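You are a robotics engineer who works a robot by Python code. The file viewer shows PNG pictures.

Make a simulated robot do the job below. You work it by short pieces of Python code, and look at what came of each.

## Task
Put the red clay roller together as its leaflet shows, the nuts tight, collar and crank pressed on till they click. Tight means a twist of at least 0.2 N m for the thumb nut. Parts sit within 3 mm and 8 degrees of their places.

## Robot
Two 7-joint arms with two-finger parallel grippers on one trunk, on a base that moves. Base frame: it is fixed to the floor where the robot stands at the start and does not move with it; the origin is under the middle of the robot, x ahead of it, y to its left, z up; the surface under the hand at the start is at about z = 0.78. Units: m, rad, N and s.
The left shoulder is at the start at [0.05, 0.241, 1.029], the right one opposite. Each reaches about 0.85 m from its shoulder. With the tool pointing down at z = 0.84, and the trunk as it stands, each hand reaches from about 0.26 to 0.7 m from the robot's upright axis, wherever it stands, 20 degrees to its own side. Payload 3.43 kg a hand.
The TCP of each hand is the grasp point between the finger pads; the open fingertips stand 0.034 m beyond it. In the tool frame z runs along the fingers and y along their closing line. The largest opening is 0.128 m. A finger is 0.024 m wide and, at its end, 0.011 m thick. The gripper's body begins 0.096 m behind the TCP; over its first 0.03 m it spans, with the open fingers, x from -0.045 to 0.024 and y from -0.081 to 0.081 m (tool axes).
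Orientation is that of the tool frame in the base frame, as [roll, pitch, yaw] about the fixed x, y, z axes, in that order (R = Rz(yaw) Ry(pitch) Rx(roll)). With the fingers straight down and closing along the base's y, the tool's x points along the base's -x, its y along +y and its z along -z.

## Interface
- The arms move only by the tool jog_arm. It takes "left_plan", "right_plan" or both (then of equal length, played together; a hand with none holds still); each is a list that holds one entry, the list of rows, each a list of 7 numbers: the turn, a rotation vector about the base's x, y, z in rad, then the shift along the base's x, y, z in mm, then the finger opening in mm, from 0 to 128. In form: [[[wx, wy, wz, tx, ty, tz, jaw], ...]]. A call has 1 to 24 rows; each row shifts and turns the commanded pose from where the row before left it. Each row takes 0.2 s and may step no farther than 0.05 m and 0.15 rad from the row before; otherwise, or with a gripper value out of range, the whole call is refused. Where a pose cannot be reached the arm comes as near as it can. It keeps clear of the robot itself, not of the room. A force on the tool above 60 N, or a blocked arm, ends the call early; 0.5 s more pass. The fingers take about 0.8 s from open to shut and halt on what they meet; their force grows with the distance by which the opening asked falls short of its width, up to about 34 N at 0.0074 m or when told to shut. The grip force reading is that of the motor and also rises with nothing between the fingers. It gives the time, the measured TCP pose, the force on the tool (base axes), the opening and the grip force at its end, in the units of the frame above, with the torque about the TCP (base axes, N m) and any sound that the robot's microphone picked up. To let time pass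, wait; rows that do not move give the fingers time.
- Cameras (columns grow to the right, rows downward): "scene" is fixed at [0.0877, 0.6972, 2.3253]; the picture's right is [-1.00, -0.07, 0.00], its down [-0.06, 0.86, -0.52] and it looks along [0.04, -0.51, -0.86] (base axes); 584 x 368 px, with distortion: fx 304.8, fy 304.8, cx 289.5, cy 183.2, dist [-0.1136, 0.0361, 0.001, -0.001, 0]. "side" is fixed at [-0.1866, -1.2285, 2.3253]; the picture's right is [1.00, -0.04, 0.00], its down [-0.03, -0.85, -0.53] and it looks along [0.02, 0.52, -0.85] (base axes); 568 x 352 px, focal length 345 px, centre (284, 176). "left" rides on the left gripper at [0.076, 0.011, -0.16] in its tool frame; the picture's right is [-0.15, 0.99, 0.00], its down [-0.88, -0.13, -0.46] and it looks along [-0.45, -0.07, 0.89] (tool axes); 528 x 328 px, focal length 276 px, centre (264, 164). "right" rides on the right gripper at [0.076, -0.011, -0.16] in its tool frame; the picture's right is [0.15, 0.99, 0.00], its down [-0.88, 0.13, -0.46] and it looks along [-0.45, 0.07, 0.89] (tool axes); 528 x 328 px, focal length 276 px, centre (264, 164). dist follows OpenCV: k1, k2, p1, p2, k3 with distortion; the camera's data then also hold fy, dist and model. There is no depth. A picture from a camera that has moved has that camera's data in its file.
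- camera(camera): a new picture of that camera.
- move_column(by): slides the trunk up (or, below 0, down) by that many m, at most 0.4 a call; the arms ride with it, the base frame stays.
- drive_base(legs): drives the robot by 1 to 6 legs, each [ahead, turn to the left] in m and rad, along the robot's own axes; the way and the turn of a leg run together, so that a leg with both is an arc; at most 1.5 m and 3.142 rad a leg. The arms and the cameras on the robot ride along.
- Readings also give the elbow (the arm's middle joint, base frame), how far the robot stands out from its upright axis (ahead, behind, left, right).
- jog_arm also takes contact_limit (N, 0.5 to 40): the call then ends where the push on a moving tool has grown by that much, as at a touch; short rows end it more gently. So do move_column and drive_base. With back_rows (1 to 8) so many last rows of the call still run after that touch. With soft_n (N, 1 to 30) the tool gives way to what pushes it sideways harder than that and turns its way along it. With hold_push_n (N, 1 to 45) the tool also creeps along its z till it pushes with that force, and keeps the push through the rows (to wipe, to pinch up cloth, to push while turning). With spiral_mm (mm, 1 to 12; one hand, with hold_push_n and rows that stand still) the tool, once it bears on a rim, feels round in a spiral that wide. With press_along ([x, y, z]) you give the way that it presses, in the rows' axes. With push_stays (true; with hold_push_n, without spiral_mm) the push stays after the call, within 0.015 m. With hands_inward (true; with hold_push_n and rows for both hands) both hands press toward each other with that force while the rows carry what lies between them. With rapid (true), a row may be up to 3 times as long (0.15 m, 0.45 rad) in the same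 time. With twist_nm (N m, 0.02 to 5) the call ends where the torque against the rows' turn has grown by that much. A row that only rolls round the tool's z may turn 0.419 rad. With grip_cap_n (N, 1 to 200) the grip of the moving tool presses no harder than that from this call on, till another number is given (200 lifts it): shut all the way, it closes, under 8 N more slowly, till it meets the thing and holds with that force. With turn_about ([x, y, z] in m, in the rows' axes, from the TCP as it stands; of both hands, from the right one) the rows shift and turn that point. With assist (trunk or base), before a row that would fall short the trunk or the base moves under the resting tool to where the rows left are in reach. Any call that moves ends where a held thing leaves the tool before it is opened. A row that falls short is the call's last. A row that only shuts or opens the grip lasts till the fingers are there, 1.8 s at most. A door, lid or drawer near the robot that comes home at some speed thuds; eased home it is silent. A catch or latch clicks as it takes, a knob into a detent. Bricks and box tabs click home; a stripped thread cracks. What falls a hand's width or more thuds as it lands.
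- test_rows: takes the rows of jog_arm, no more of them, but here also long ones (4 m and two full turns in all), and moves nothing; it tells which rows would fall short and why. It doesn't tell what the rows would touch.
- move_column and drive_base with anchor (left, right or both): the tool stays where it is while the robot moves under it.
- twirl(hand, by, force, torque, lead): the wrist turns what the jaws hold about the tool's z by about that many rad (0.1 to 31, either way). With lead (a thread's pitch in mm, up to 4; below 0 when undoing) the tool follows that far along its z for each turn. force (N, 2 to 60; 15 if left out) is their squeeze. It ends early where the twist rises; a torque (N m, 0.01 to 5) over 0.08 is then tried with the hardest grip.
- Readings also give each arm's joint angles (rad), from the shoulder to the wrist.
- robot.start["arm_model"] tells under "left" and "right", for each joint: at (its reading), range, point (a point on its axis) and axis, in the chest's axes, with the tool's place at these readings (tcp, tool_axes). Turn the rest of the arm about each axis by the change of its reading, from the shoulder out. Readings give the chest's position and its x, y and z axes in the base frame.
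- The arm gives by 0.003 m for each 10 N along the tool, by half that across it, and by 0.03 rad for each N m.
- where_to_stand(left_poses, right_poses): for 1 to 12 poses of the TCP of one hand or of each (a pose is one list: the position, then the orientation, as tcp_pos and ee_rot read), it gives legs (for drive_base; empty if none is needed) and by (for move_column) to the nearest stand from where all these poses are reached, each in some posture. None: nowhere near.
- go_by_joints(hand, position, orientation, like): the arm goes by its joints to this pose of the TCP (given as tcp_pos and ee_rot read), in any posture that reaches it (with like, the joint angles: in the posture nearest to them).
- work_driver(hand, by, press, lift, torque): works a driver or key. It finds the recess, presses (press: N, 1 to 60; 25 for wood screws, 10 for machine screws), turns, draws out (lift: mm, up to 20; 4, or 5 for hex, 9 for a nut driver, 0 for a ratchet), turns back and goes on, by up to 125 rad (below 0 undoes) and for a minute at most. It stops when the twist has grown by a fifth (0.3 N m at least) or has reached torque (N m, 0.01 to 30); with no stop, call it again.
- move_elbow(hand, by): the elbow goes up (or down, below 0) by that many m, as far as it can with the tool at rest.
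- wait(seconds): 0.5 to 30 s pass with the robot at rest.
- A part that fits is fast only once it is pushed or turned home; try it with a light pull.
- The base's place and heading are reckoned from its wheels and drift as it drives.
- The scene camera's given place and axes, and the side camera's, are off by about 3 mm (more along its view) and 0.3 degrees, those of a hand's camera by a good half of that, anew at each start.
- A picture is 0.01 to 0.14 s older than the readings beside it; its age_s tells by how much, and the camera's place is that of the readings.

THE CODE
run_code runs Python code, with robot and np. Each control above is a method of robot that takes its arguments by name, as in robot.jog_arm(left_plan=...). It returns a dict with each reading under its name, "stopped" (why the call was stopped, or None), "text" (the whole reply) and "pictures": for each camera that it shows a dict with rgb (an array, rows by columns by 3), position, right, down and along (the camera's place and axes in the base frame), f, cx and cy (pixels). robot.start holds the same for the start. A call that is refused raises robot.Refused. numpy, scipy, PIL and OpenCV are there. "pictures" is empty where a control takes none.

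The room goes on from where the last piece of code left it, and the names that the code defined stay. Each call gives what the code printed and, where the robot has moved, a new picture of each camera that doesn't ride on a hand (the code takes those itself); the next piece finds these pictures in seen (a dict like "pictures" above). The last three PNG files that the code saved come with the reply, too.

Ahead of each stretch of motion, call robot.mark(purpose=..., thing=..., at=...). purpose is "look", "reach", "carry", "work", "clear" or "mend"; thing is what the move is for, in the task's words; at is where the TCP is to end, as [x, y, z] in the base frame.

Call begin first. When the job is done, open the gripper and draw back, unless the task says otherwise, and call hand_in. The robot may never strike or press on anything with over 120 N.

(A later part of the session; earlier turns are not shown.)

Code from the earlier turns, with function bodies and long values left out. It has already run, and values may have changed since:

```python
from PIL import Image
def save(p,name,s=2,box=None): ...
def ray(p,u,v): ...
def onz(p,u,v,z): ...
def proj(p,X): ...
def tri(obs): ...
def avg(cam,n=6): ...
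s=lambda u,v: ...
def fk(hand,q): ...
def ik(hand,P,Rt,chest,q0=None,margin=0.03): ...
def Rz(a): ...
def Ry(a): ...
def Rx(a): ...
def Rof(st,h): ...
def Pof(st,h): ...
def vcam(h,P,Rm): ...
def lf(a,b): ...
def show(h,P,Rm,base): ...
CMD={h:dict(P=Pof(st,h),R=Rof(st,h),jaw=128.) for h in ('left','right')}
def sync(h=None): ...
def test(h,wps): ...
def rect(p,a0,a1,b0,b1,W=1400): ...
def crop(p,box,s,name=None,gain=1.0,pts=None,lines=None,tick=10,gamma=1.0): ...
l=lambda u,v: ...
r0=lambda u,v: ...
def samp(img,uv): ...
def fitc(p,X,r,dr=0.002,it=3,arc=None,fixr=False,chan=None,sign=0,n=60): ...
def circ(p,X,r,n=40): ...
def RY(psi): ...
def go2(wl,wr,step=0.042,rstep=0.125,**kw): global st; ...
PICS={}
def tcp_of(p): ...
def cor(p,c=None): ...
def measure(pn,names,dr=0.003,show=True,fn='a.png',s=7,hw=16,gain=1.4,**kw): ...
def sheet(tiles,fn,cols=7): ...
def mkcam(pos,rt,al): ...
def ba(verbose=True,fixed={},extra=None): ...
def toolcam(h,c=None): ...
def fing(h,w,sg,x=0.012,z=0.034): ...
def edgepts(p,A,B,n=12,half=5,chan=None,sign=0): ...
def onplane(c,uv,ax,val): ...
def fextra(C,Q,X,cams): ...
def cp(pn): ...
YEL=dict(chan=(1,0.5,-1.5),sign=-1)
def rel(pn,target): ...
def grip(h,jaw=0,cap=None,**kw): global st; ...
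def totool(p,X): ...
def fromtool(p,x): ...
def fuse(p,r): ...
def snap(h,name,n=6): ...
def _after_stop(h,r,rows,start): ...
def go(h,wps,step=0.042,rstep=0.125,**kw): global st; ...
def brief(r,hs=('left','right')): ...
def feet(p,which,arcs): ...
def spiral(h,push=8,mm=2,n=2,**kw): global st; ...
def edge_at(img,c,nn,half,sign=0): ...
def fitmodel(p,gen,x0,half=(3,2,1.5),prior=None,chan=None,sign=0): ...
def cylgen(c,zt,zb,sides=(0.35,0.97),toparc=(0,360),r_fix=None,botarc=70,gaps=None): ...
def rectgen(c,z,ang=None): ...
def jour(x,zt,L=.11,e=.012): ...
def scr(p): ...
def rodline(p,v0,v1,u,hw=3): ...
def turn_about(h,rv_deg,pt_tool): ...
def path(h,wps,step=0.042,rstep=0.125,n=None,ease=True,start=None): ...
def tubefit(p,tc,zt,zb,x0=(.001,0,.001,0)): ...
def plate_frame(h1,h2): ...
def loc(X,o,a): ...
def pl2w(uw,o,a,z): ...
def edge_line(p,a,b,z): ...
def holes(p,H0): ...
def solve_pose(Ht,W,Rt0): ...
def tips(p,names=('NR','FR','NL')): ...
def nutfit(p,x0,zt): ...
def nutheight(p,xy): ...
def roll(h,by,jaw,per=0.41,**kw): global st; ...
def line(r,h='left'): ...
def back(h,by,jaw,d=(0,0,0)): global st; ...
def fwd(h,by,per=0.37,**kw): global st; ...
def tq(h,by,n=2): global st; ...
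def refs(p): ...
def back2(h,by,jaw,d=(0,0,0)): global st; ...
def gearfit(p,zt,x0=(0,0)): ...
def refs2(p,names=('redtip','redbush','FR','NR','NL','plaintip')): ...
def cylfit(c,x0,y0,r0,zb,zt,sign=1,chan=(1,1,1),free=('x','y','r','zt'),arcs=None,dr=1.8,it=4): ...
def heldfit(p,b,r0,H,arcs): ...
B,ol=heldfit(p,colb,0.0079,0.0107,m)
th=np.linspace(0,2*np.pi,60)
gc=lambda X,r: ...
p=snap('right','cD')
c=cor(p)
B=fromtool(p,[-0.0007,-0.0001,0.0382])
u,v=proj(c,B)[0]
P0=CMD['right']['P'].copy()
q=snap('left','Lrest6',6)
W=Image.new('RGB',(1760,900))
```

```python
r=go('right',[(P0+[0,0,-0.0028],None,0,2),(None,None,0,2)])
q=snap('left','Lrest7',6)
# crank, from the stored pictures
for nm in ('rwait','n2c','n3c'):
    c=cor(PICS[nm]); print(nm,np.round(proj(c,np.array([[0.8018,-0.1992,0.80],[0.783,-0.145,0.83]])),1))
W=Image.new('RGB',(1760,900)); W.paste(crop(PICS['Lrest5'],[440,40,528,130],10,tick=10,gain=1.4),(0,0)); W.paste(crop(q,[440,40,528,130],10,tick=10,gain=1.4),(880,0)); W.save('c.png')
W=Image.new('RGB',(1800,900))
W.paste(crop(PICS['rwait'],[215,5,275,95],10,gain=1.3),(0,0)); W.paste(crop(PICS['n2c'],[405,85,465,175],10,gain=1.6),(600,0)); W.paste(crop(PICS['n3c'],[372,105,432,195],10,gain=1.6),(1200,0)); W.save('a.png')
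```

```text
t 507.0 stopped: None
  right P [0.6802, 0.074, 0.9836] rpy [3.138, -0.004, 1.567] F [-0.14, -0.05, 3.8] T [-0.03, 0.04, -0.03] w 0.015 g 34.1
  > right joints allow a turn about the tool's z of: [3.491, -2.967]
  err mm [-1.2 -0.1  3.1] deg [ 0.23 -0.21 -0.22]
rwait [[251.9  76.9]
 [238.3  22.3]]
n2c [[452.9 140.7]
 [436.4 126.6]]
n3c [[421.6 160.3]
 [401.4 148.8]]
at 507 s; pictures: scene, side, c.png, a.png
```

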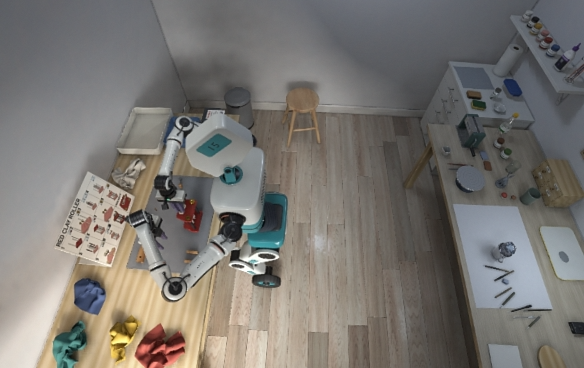

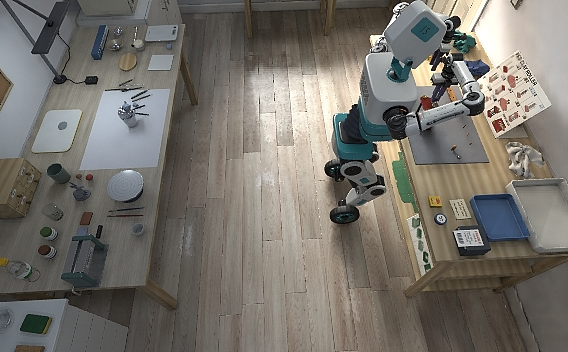

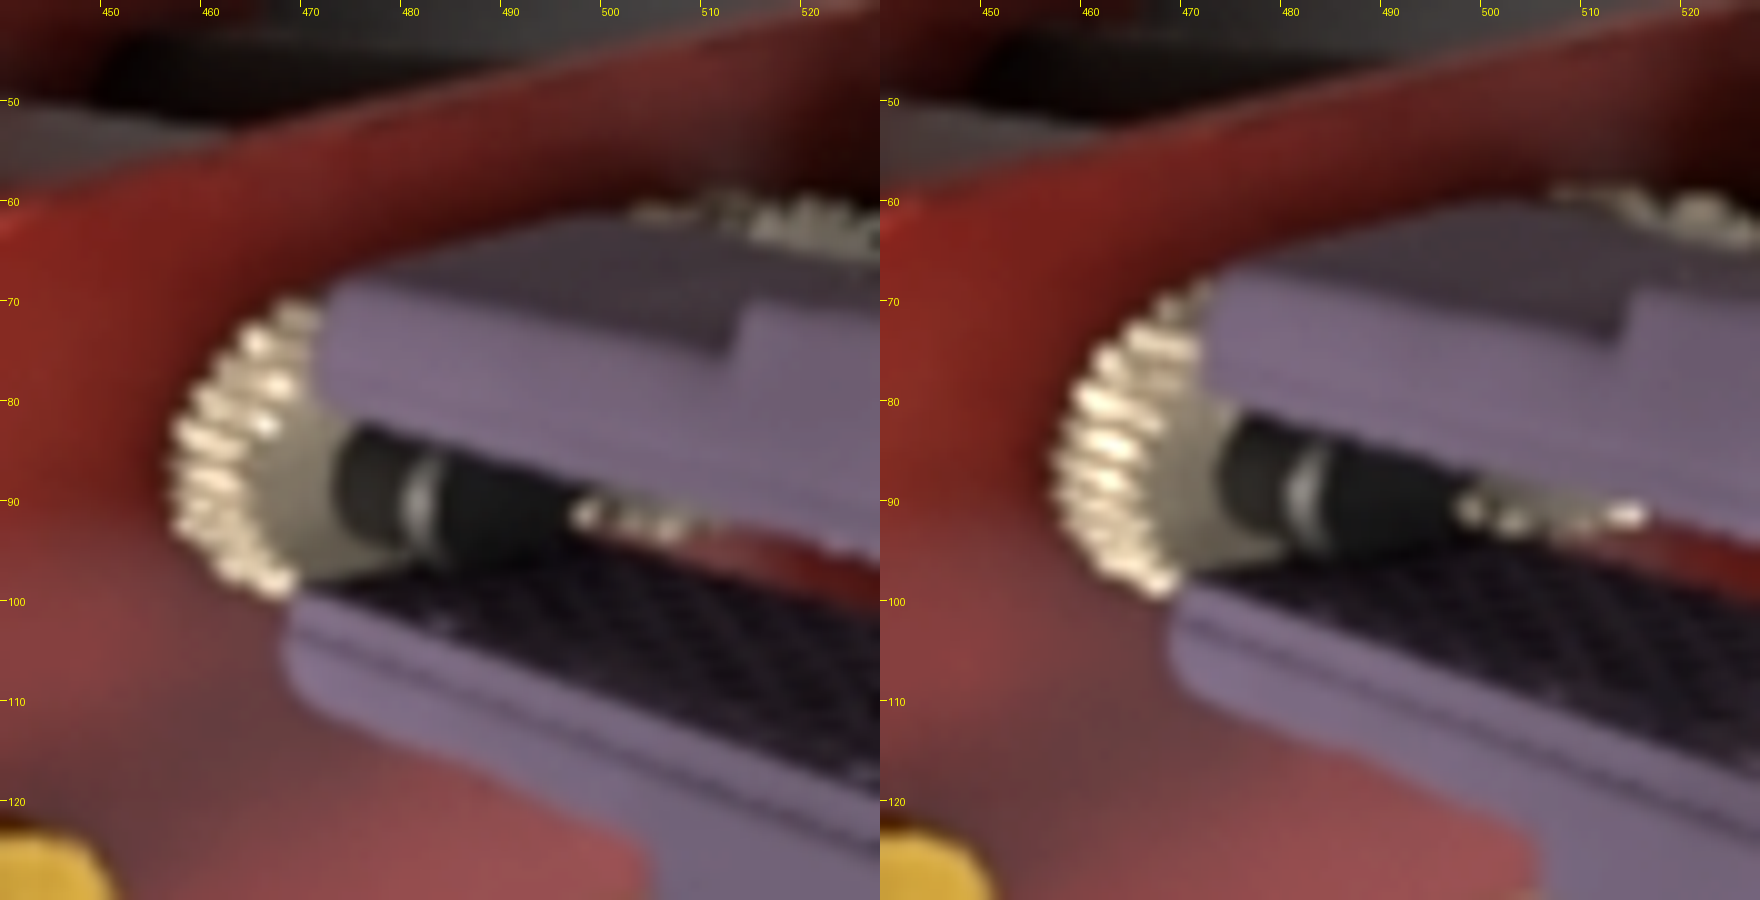

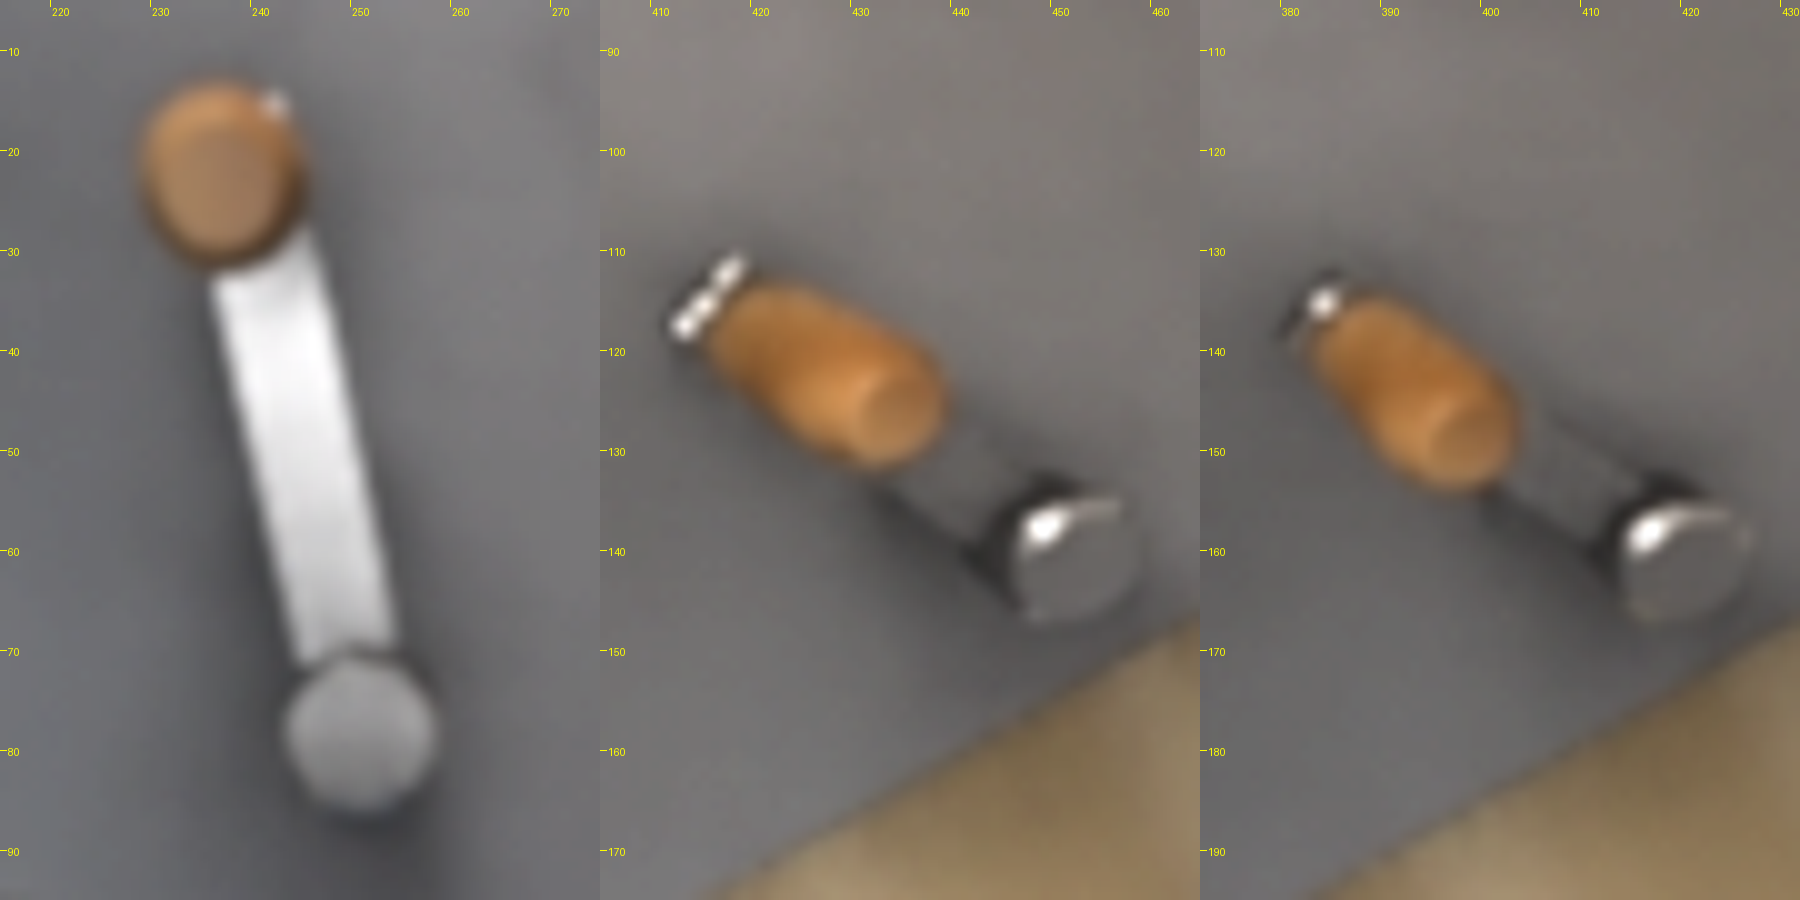

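```python
C3={k:cor(PICS[k]) for k in ('rwait','n2c','n3c')}
hub=tri([(C3['rwait'],251,78.3),(C3['n2c'],452.7,141.2),(C3['n3c'],420.5,161.3)]); knob=tri([(C3['rwait'],236.7,23.8),(C3['n2c'],434.8,126.3),(C3['n3c'],399,149)])
print(hub,knob); d=knob[0]-hub[0]; print(np.degrees(np.arctan2(d[1],d[0])),np.linalg.norm(d[:2]))
c=C3['rwait']
for z in (0.793,0.797):
    a=[onz(c,*uv,z) for uv in ((236.3,33.5),(245.7,28.5),(244.6,71),(254.6,68.5))]
    print(z,np.round(a,4), np.degrees(np.arctan2(*(a[0]-a[2])[[1,0]])), np.degrees(np.arctan2(*(a[1]-a[3])[[1,0]])))
print([np.round(onz(C3['n2c'],415.7,114.8,z),4) for z in (0.79,0.793,0.797)])
```

```text
(array([ 0.801 , -0.201 ,  0.7985]), [array([ 0.1, -0.2]), array([-0.6,  0.4]), array([ 0.6, -0.2])]) (array([ 0.7817, -0.1462,  0.8262]), [array([ 0.4, -0.4]), array([-0.8,  0.6]), array([ 0.6, -0.2])])
109.38572949790304 0.058084075822373
0.793 [[ 0.7789 -0.1566  0.793 ]
 [ 0.7887 -0.1502  0.793 ]
 [ 0.7924 -0.1949  0.793 ]
 [ 0.8037 -0.1905  0.793 ]] 109.33803722289277 110.35712550782348
0.797 [[ 0.7793 -0.1564  0.797 ]
 [ 0.7889 -0.1501  0.797 ]
 [ 0.7926 -0.1943  0.797 ]
 [ 0.8037 -0.19    0.797 ]] 109.33803722289264 110.35712550782355
[array([ 0.7799, -0.1389,  0.79  ]), array([ 0.7792, -0.1371,  0.793 ]), array([ 0.7781, -0.1347,  0.797 ])]
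at 507 s; pictures: none, as the robot has not moved
```

```python
robot.mark(purpose='clear',thing='collar',at=[0.6814,0.0741,1.015])
r=go('right',[(None,None,28,3),((0.6814,0.0741,1.015),RY(-90),30,2)])
robot.mark(purpose='reach',thing='crank',at=[0.801,-0.201,0.825])
r=go('right',[((0.70,0.035,1.03),RY(-114),30,3),((0.755,-0.08,1.0),RY(-170),30,7),((0.793,-0.18,0.925),RY(-226),30,7),((0.801,-0.201,0.885),RY(-250.3),30,3),((0.801,-0.201,0.858),RY(-250.3),30,2)])
p=snap('right','kA'); c=cor(p); print(tcp_of(p)[0])
u,v=proj(c,np.array([0.801,-0.201,0.799]))[0]
crop(p,[u-45,v-25,u+45,v+85],9,'a.png',gain=1.5,pts=[(u,v)])
crop(p,[0,0,528,328],2,'b.png',tick=0)
q=snap('left','Lrest8',6); crop(q,[400,30,528,160],7,'c.png',tick=0,gain=1.3)
```

```text
t 509.5 stopped: None
  right P [0.6814, 0.0739, 1.0163] rpy [3.139, -0.004, 1.566] F [-0.5, 0.8, 0.0] T [0.02, 0.0, 0.02] w 0.0299 g 0.0
  > right joints allow a turn about the tool's z of: [3.665, -2.967]
  err mm [ 0.  -0.2  1.3] deg [ 0.23 -0.15 -0.28]
t 514.3 stopped: None
  right P [0.7987, -0.2004, 0.8586] rpy [3.135, 0.002, -1.229] F [-0.3, -0.5, 0.7] T [-0.01, 0.03, -0.03] w 0.0299 g 0.0
  > right joints allow a turn about the tool's z of: [0.873, -5.061]
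  err mm [-2.3  0.6  0.6] deg [-0.02  0.39 -0.12]
[ 0.7993 -0.2007  0.8591]
at 514 s; pictures: scene, side, a.png, b.png, c.png
```

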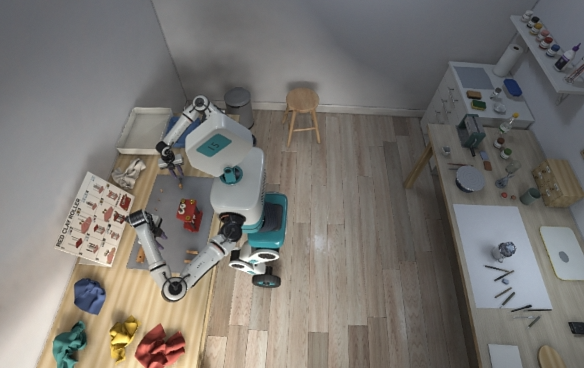

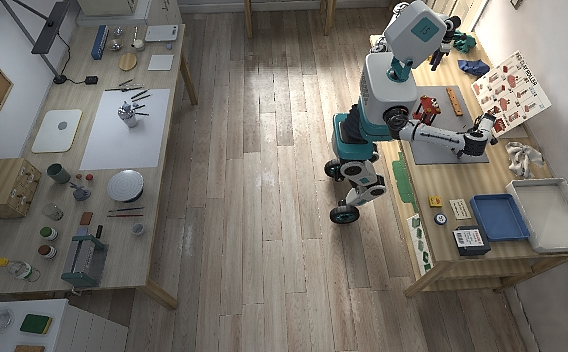

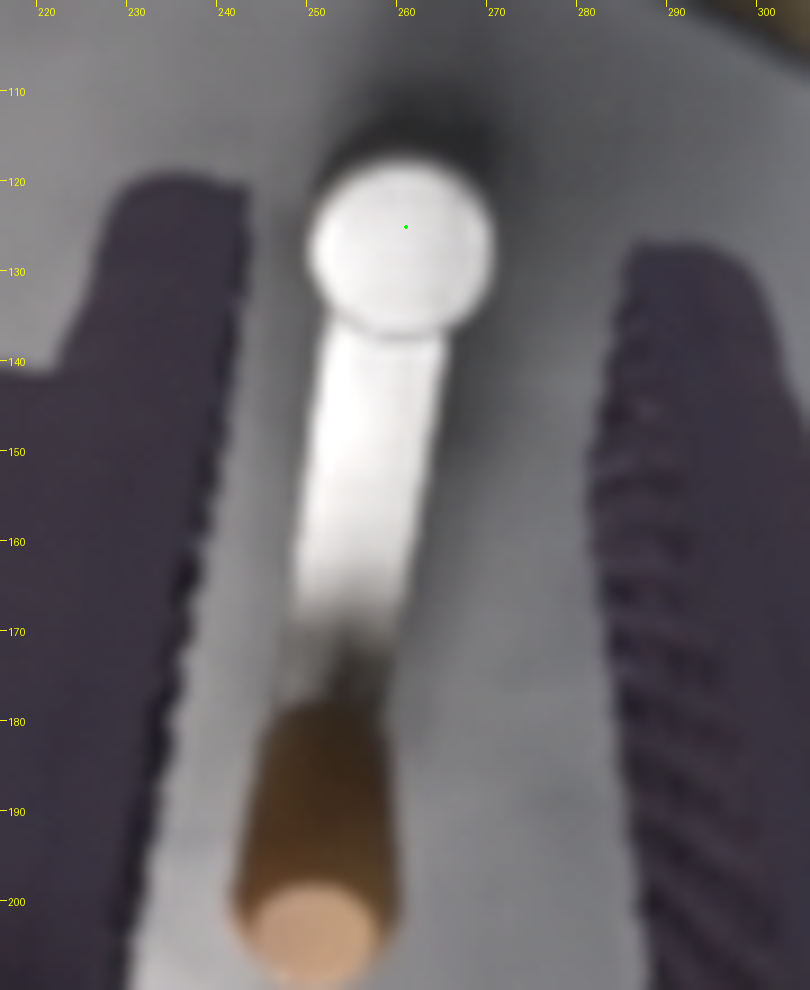

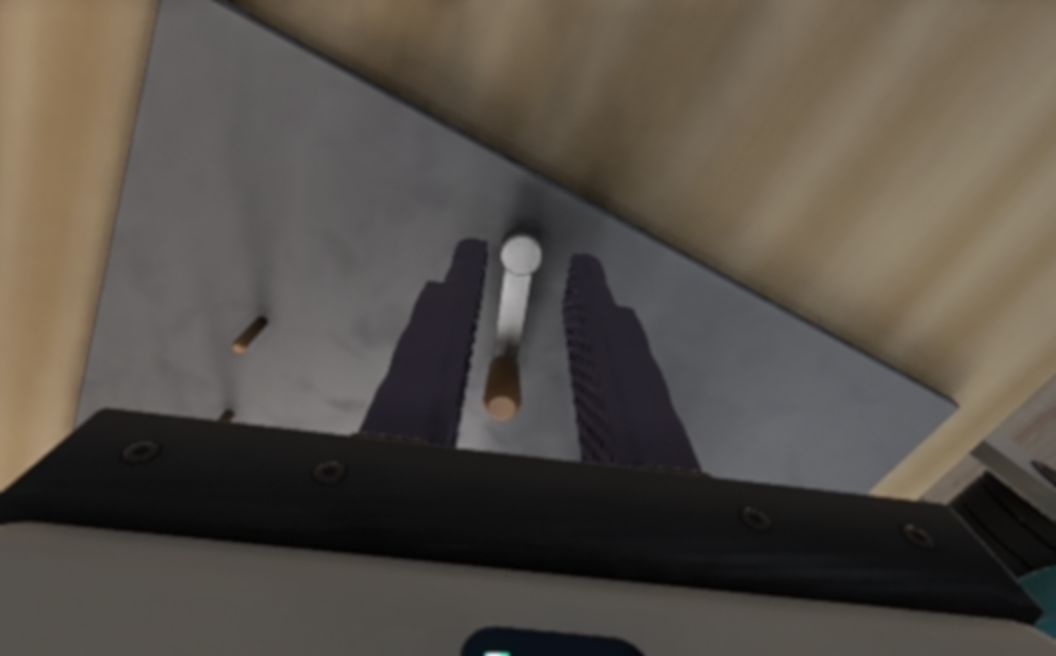

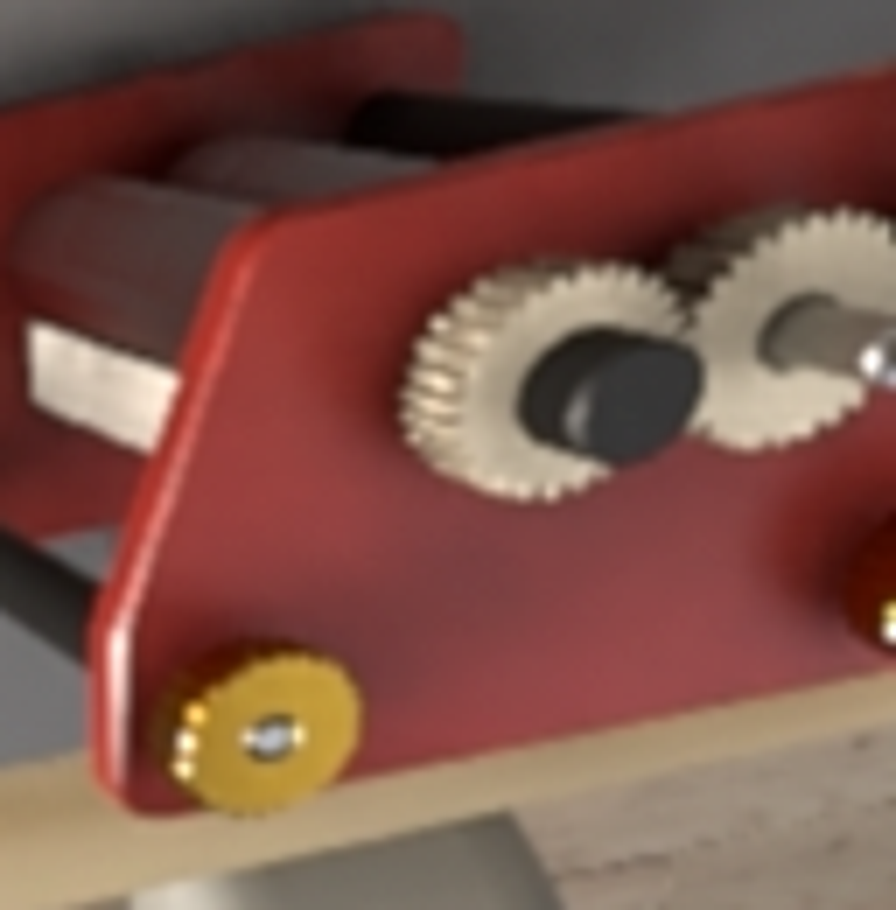

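```python
p=PICS['kA']; c=cor(p)
o=fitc(c,[0.8007,-0.199,0.80],.0085,dr=.002,chan=(1,1,1),sign=-1,it=4); print(o)
o2=fitc(C3['rwait'],[0.801,-0.201,0.80],.0085,dr=.002,chan=(1,1,1),sign=-1,it=4); print(o2)
hub=tri([(c,*o['uv']),(C3['rwait'],*o2['uv'])]); print(hub)
print(tri([(c,*o['uv']),(C3['rwait'],*o2['uv']),(C3['n2c'],452.7,141.2),(C3['n3c'],420.5,161.3)]))
kn=tri([(c,251,204),(C3['rwait'],236.7,23.8),(C3['n2c'],434.8,126.3),(C3['n3c'],399,149)]); print(kn)
print(totool(p,hub[0]),totool(p,kn[0]))
```

```text
{'X': array([ 0.8003, -0.199 ,  0.8   ]), 'r': np.float64(0.00840246769780474), 'uv': array([260.7355, 127.9291]), 'res': np.float64(0.07221720014713612), 'n': 60}
{'X': array([ 0.8011, -0.2013,  0.8   ]), 'r': np.float64(0.008258249484366707), 'uv': array([251.0605,  78.6074]), 'res': np.float64(0.10305213363813534), 'n': 60}
(array([ 0.8011, -0.2005,  0.8045]), [array([-0.1, -0. ]), array([-0.,  0.])])
(array([ 0.8007, -0.1999,  0.8004]), [array([ 0.1, -0.8]), array([-0.2, -1.2]), array([-0.3,  0.5]), array([ 0.7, -0.1])])
(array([ 0.7814, -0.1452,  0.8282]), [array([-0.1, -0.9]), array([ 0. , -1.6]), array([-0.4,  0.7]), array([0.7, 0.1])])
[ 0.0005 -0.0021  0.0546] [-0.0583 -0.0019  0.031 ]
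at 514 s; pictures: none, as the robot has not moved
```

```python
r=go('right',[((0.8021,-0.2001,0.8245),RY(-250.3),30,3)])
r=grip('right',0)
p=snap('right','kB'); c=cor(p); print(tcp_of(p)[0])
for z in (0.7995,0.8015):
    o=fitc(c,[0.8005,-0.1995,z],.0084,dr=.002,chan=(1,1,1),sign=-1,it=4); print(z,o['X'],o['r'],totool(p,o['X']))
u,v=o['uv']
crop(p,[u-35,v-25,u+35,v+90],9,'a.png',gain=1.5,pts=proj(c,gc(o['X'],o['r'])))
```

```text
t 515.3 stopped: None
  right P [0.8012, -0.1998, 0.8259] rpy [3.135, 0.001, -1.228] F [0.1, 0.0, -0.8] T [-0.01, -0.01, 0.04] w 0.0299 g 0.0
  > right joints allow a turn about the tool's z of: [0.873, -5.061]
  err mm [-0.9  0.3  1.4] deg [-0.07  0.37 -0.06]
t 516.0 stopped: None
  right P [0.8012, -0.1998, 0.826] rpy [3.135, 0.001, -1.228] F [-0.32, 0.05, 0.09] T [0.0, -0.03, -0.01] w 0.0169 g 33.7
  > right joints allow a turn about the tool's z of: [0.873, -5.061]
[ 0.8011 -0.2003  0.8256]
0.7995 [ 0.8001 -0.1989  0.7995] 0.008462269540135361 [-0.0016  0.0003  0.0261]
0.8015 [ 0.8006 -0.1997  0.8015] 0.008371275222051429 [-0.0008  0.0001  0.0241]
at 516 s; pictures: scene, side, a.png
```

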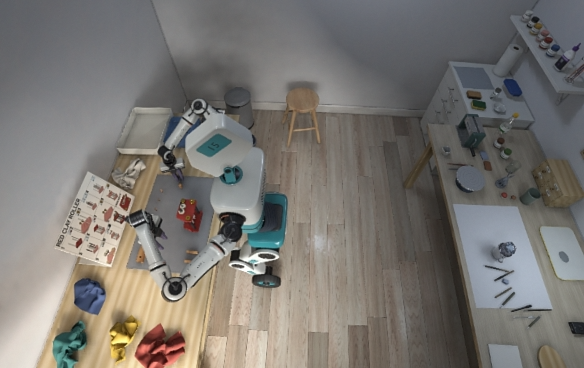

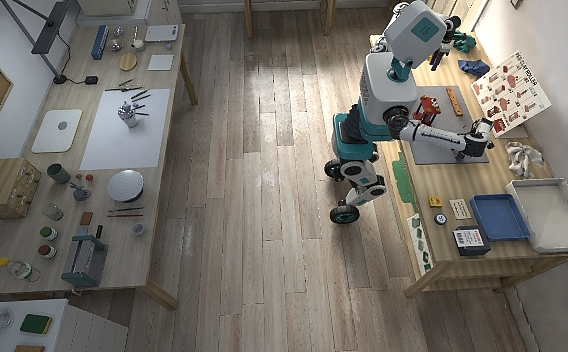

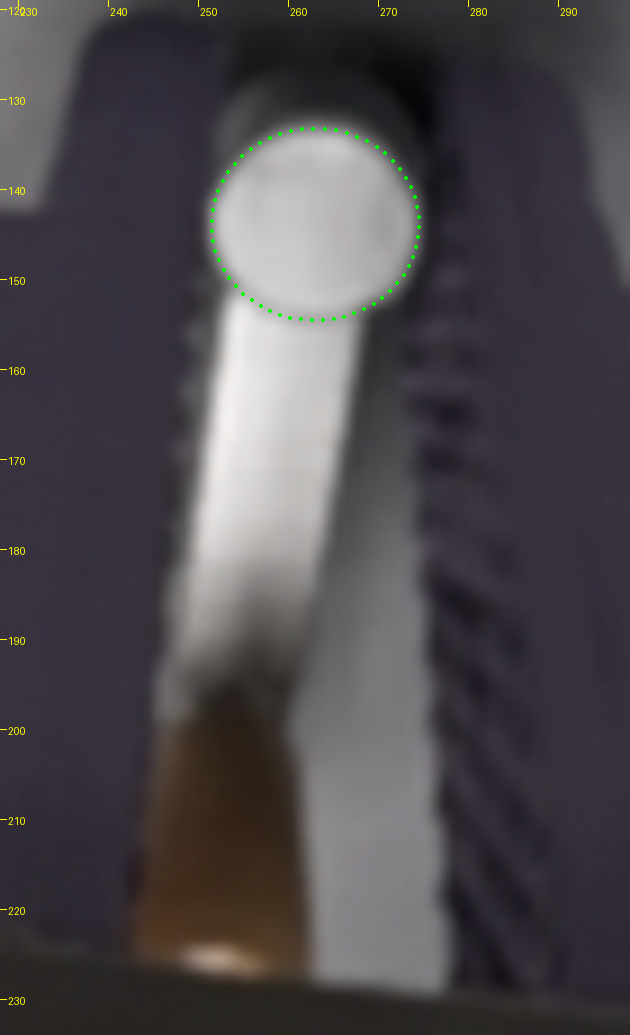

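```python
def armdir(p,ztool=0.032):
    c=cor(p); img=c['rgb'].astype(float).sum(2)[...,None]; mids=[]
    for x in np.linspace(-0.014,-0.036,12):
        ys=np.linspace(-0.010,0.010,81); uv=proj(c,np.array([fromtool(p,[x,y,ztool]) for y in ys])); g=np.gradient(samp(img,uv)[:,0])
        a=np.argmax(abs(g[8:30]))+8; b=np.argmax(abs(g[51:73]))+51; mids.append((x,(ys[a]+ys[b])/2,ys[b]-ys[a]))
    mids=np.array(mids); k=np.polyfit(mids[:,0],mids[:,1],1); return np.degrees(np.arctan(k[0])),k[1],mids[:,2].mean()
p=PICS['kB']; c=cor(p); print(armdir(p))
print('near bottom edge',totool(p,onz(c,263.5,127.0,0.7885)))
robot.mark(purpose='carry',thing='crank',at=[0.6809,0.0474,0.999])
r=go('right',[((0.801,-0.199,0.865),RY(-250.3),0,2),((0.793,-0.175,0.955),RY(-226),0,3),((0.755,-0.08,1.025),RY(-170),0,7),((0.70,0.025,1.037),RY(-114),0,7),((0.6815,0.0474,1.027),RY(-90.4),0,3),((0.6815,0.0474,1.0135),RY(-90.4),0,2)])
p=snap('right','kC'); c=cor(p); print(tcp_of(p))
o=fitc(c,fromtool(p,[-0.0008,0,0.0243]),.0084,dr=.002,chan=(1,1,1),sign=0,it=4); print(o['X'],o['r'],totool(p,o['X'])); print(armdir(p))
print(refs2(p,('NL','NR')))
u,v=o['uv']
crop(p,[u-65,v-105,u+45,v+90],5,'a.png',gain=1.4,pts=proj(c,gc(o['X'],o['r'])))
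crop(p,[u-35,v-55,u+35,v+35],10,'b.png',gain=1.6)
```

```text
(np.float64(0.2879789842183969), np.float64(-3.059440559440558e-05), np.float64(0.011687500000000002))
near bottom edge [ 0.0077 -0.0008  0.0371]
t 521.2 stopped: None
  right P [0.6819, 0.0476, 1.0136] rpy [3.138, -0.004, 1.562] F [0.4, -0.3, -1.0] T [0.03, -0.03, -0.02] w 0.0169 g 34.1
  > right joints allow a turn about the tool's z of: [3.84, -2.967]
  err mm [0.4 0.2 0.1] deg [ 0.23 -0.21 -0.1 ]
(array([0.6812, 0.0482, 1.0142]), array([[ 0.0094,  1.    ,  0.0031],
       [ 1.    , -0.0094,  0.0029],
       [ 0.0029,  0.0031, -1.    ]]))
[0.6808 0.0481 0.9899] 0.00906550987887949 [-0.0002 -0.0005  0.0243]
(np.float64(-0.16277166299312856), np.float64(-0.0008731060606060598), np.float64(0.013270833333333336))
{'NL': ([0.32, -0.07], 2.0), 'NR': ([-0.11, -0.32], 1.9)}
at 521 s; pictures: scene, side, a.png, b.png
```

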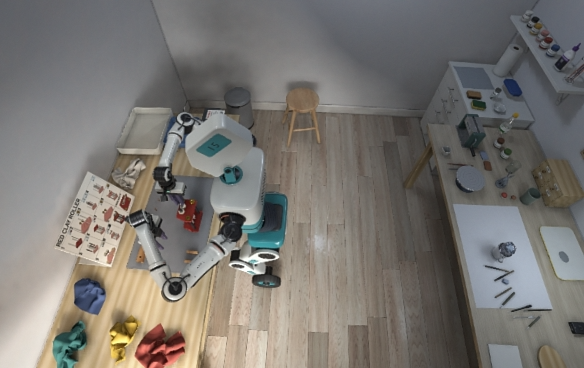

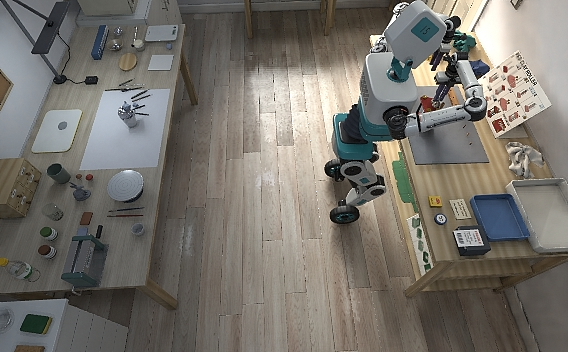

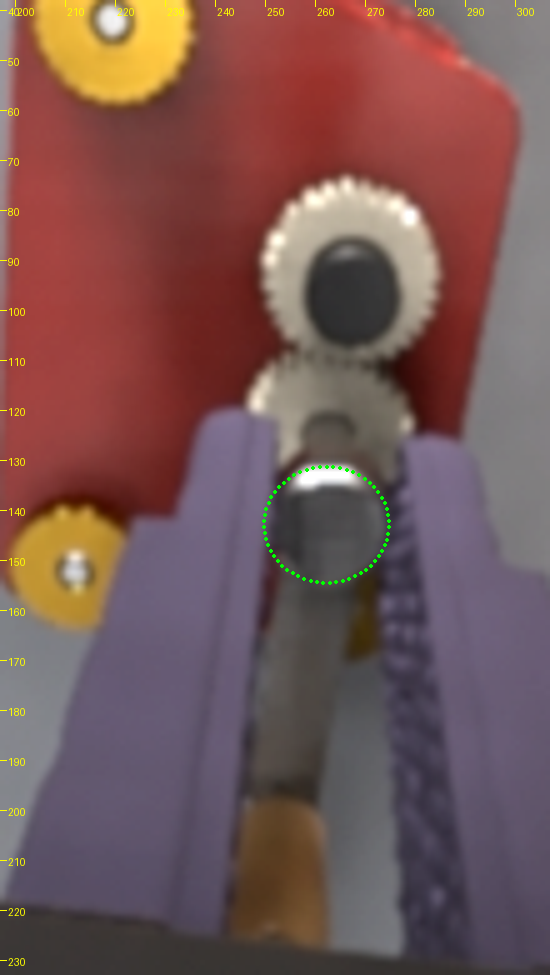

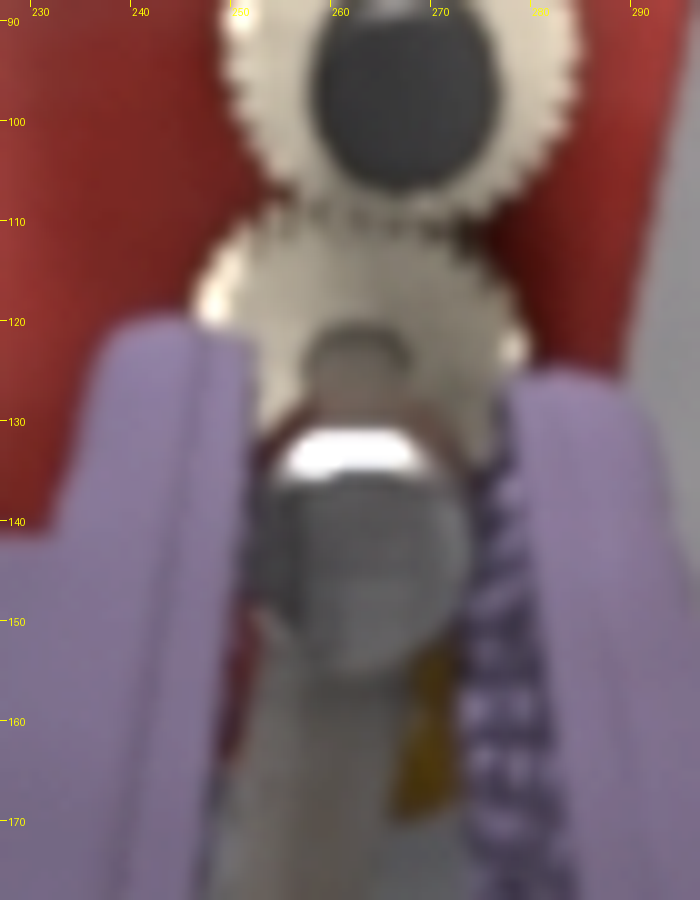

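```python
par,ol=cylfit(c,0.6812,0.0748,0.0078,0.9455,0.9562,free=('x','y','r')); print('collar',par)
og=fitc(c,[0.6809,0.0466,0.9452],.0042,dr=.0015,chan=(1,1,1),sign=1,arc=(10,170),fixr=True); print('shaft in gear',og['X'])
B=fromtool(p,[-0.0009,0,0.0371]); print('hub bottom',B)
tgt=np.mean([np.array([par['x'],par['y']])-[0.0003,0.0282],og['X'][:2],[0.68105,0.04645]],axis=0); d=tgt-B[:2]; print('corr mm',d*1000)
assert np.linalg.norm(d)<0.003
XY=CMD['right']['P'][:2]+d
r=go('right',[((*XY,1.0115),None,0,2),((*XY,0.9955),None,0,8)],contact_limit=2.5)
p=snap('right','kD'); c=cor(p); print(tcp_of(p)[0]); print(refs2(p,('NL','NR')))
B=fromtool(p,[-0.0009,0,0.0371]); print('hub bottom',B)
u,v=proj(c,B)[0]; crop(p,[u-45,v-55,u+45,v+95],6,'a.png',gain=1.5)
```

```text
collar {'x': 0.6815, 'y': 0.07324, 'r': 0.00767, 'zt': 0.9562, 'zb': 0.9455}
shaft in gear [0.6808 0.0469 0.9452]
hub bottom [0.6813 0.0474 0.9771]
corr mm [-0.2848 -1.2683]
t 523.8 stopped: stopped in row 10 (right hand): the force on the tool changed by as much as was asked; the commanded pose now lies on the row's line, as far along as the tool got
  right P [0.6806, 0.047, 1.0018] rpy [3.136, -0.002, 1.562] F [0.3, -1.2, -1.7] T [-0.03, -0.05, -0.02] w 0.0169 g 33.9
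  > right joints allow a turn about the tool's z of: [3.665, -2.967]
  > heard: snap
  err mm [-0.6  0.9  0. ] deg [ 0.11 -0.32 -0.1 ]
[0.6802 0.0474 1.0009]
{'NL': ([-0.73, 0.35], 2.0), 'NR': ([-1.1, -0.3], 1.9)}
hub bottom [0.6804 0.0465 0.9638]
at 524 s; pictures: scene, side, a.png
```

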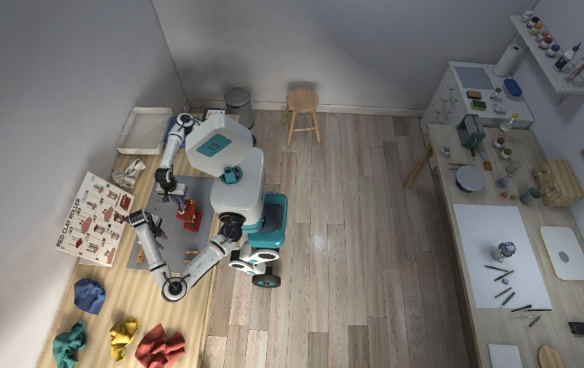

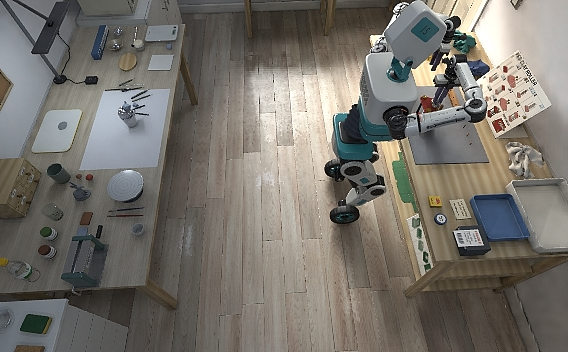

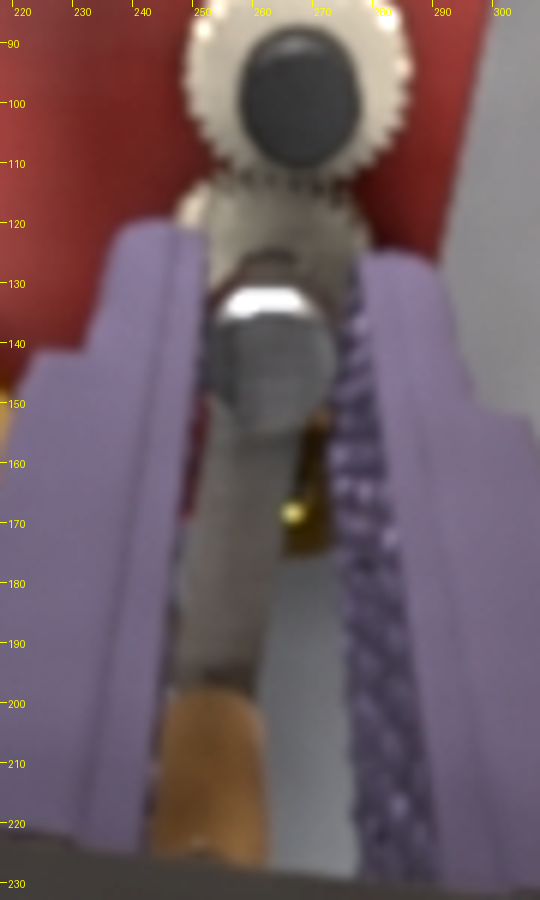

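```python
robot.mark(purpose='work',thing='crank',at=[0.681,0.047,1.0])
P0=CMD['right']['P'].copy(); print(P0)
r=go('right',[(P0+[0,0,-0.0042],None,0,2),(None,None,0,2)])
p1=snap('right','kE',4); print(tcp_of(p1)[0])
r=go('right',[(P0+[0,0,0.0005],None,0,3),(None,None,0,2)])
p2=snap('right','kF',4); print(tcp_of(p2)[0])
```

```text
[0.6812 0.0461 1.0018]
t 524.7 stopped: None
  right P [0.6807, 0.047, 1.0017] rpy [3.136, -0.004, 1.561] F [-0.44, -0.17, 6.29] T [-0.09, -0.02, -0.01] w 0.0169 g 33.7
  > right joints allow a turn about the tool's z of: [3.665, -2.967]
  err mm [-0.5  0.9  4.1] deg [ 0.23 -0.32 -0.16]
[0.6803 0.0474 1.0008]
t 525.8 stopped: None
  right P [0.6809, 0.047, 1.0018] rpy [3.138, -0.004, 1.562] F [-0.04, 0.16, -2.24] T [0.01, -0.03, -0.01] w 0.0168 g 33.7
  > right joints allow a turn about the tool's z of: [3.665, -2.967]
  err mm [-0.3  0.9 -0.5] deg [ 0.23 -0.21 -0.1 ]
[0.6812 0.0477 1.0014]
at 526 s; pictures: scene, side
```

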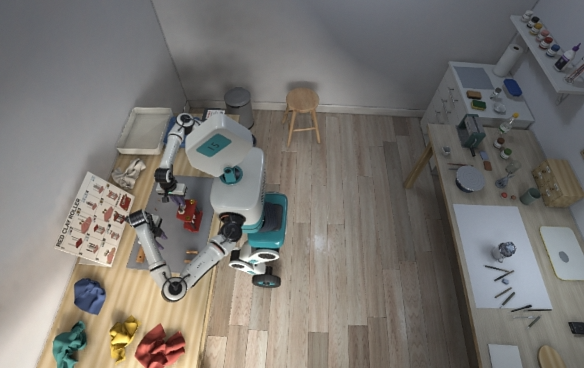

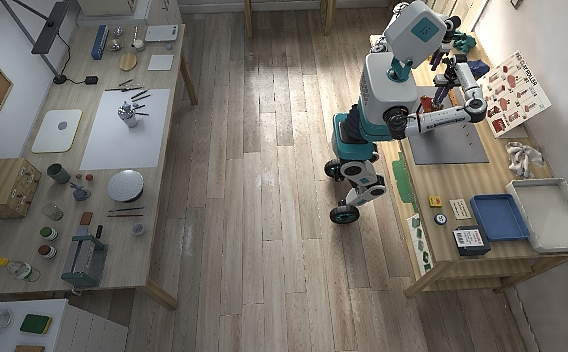

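```python
robot.mark(purpose='clear',thing='crank',at=[0.71,-0.15,1.07])
r=go('right',[(P0+[0,0,-0.001],None,0,1),(None,None,32,3),(P0+[0,0,0.05],None,40,3)])
p=snap('right','endA'); crop(p,[180,20,340,215],6,'a.png',gain=1.3)
r=go('right',[((0.69,-0.02,1.075),RY(-122),50,4),((0.71,-0.15,1.07),RY(-178),60,7)])
pr=snap('right','endR'); pl=snap('left','endL')
W=Image.new('RGB',(1056,1312))
for i,q in enumerate((pl,pr)): W.paste(crop(q,[0,0,528,328],2,tick=0,gain=1.2),(0,656*i))
W.save('b.png')
```

```text
t 528.2 stopped: None
  right P [0.6818, 0.0463, 1.0518] rpy [3.14, -0.002, 1.56] F [-0.6, -0.6, 0.3] T [0.01, 0.01, 0.0] w 0.0403 g 0.2
  > right joints allow a turn about the tool's z of: [3.84, -2.967]
  err mm [0.6 0.2 0. ] deg [ 0.11 -0.09 -0.22]
t 531.2 stopped: None
  right P [0.7096, -0.1494, 1.0683] rpy [3.136, -0.005, 0.032] F [0.1, -0.5, -0.5] T [0.04, -0.02, 0.03] w 0.0602 g 0.0
  > right joints allow a turn about the tool's z of: [2.269, -4.189]
  err mm [-0.4  0.6 -1.7] deg [-0.31 -0.3  -0.17]
at 531 s; pictures: scene, side, a.png, b.png
```

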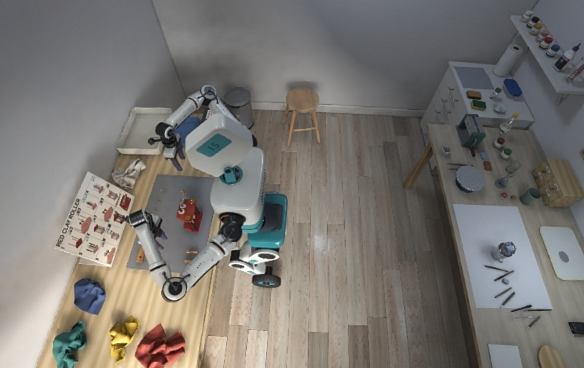

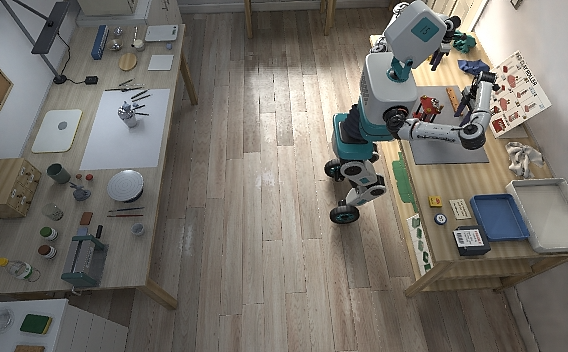

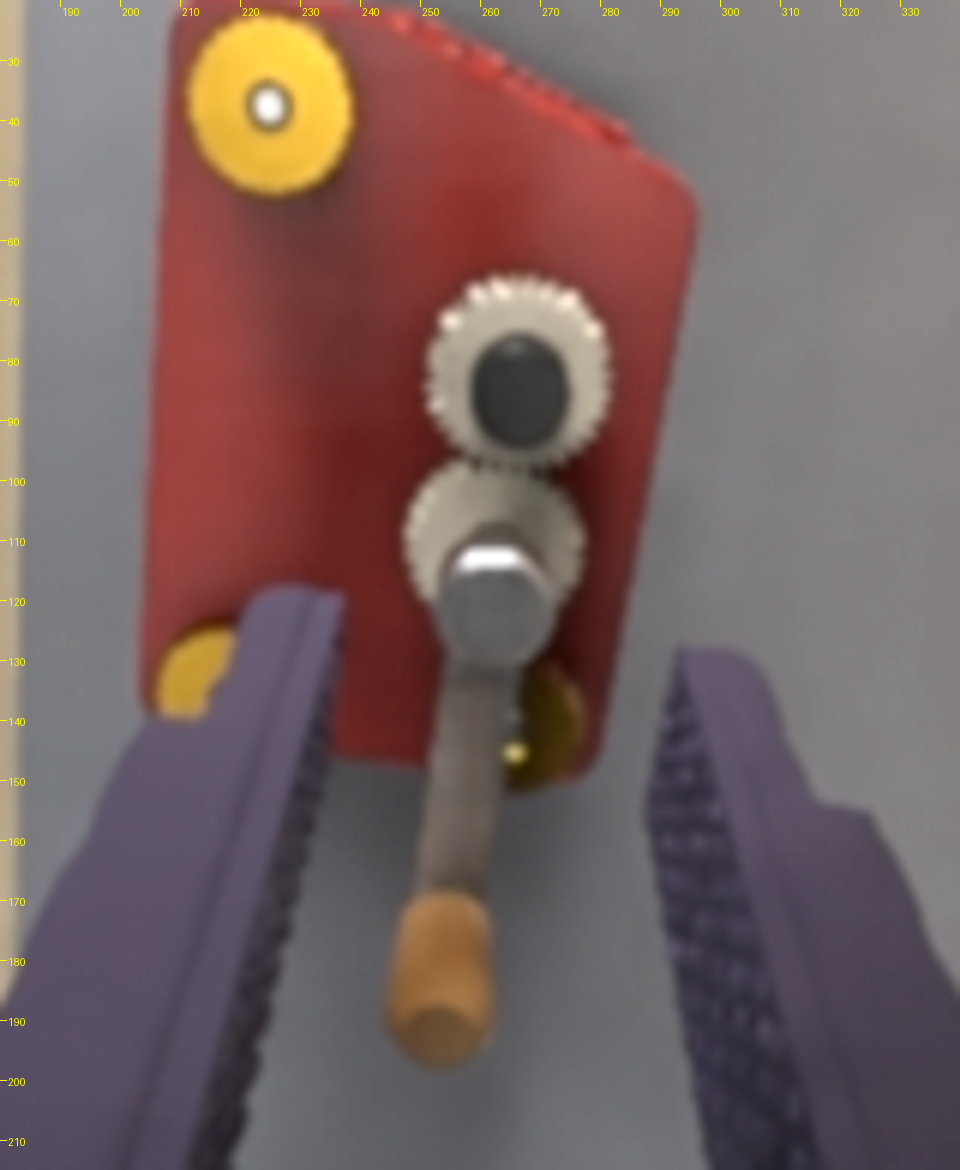

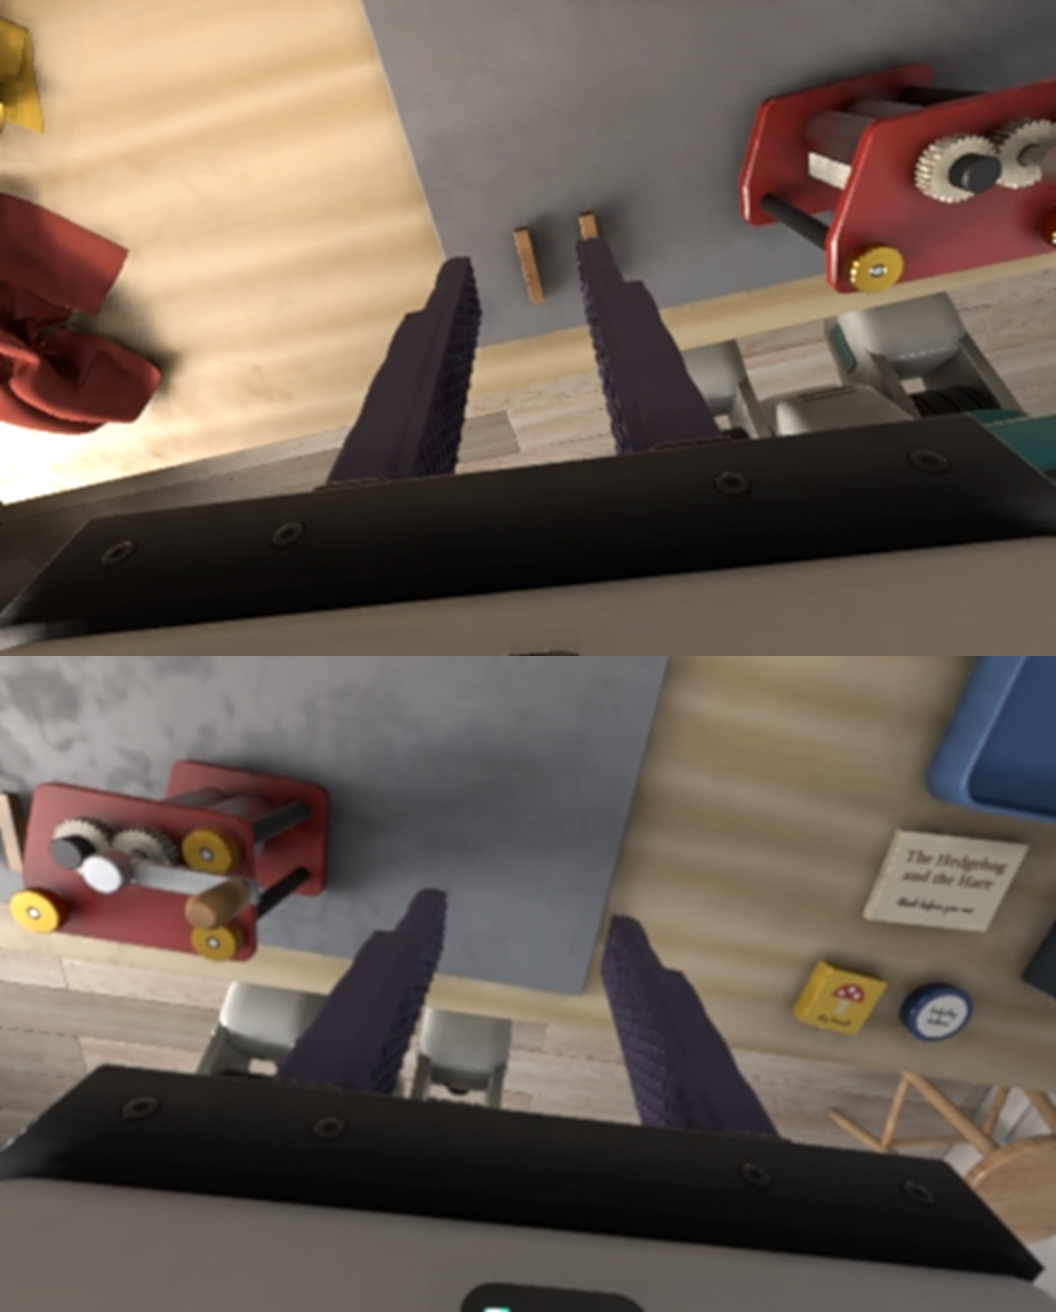

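```python
cA,cR,cL=cor(PICS['endA']),cor(PICS['endR']),cor(PICS['endL'])
crop(PICS['endR'],[0,40,175,170],8,'a.png',gain=1.4)
crop(PICS['endL'],[360,20,528,160],7,'b.png',gain=1.4)
oA=fitc(cA,[0.6809,0.0466,0.976],.0084,dr=.002,chan=(1,1,1),sign=0,arc=(180,360),fixr=True); oR=fitc(cR,[0.6809,0.0466,0.976],.0084,dr=.002,chan=(1,1,1),sign=-1,it=4)
print(oA['X'],oR['X'],oR['r']); h=tri([(cA,*oA['uv']),(cR,*oR['uv'])]); print('hub top',h)
kA=fitc(cA,[0.6805,-0.0114,1.003],.0058,dr=.002,chan=(1,1,1),sign=0,it=4); print(kA['uv'])
print('knob pred',proj(cR,np.array([0.6805,-0.0114,1.003])),proj(cA,np.array([0.6805,-0.0114,1.003])))
for nm,X in (('NL',(0.6391,0.1078)),('NR',(0.6386,0.014)),('FR',(0.6887,0.0136))):
    t=fitc(cR,[*X,0.9436],.0021,dr=.0014,chan=(1,1,1),sign=-1,it=4); n=fitc(cR,[*X,0.9436],.0119,dr=.002,it=4,**YEL)
    print(nm,np.round(t['X'],4),np.round(n['X'],4),round(n['r'],4))
```

```text
[0.6814 0.0451 0.976 ] [0.681  0.0465 0.976 ] 0.008545661478473809
hub top (array([0.6814, 0.0455, 0.9773]), [array([ 0.1, -0. ]), array([0. , 0.1])])
[253.3071 193.2785]
knob pred [[ 99.4476 129.9636]] [[253.6837 191.8622]]
NL [0.6391 0.1092 0.9436] [0.6396 0.1088 0.9436] 0.0118
NR [0.6381 0.0149 0.9436] [0.639  0.0146 0.9436] 0.0116
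FR [0.6881 0.0146 0.9436] [0.6887 0.0144 0.9436] 0.0121
at 531 s; pictures: a.png, b.png
```

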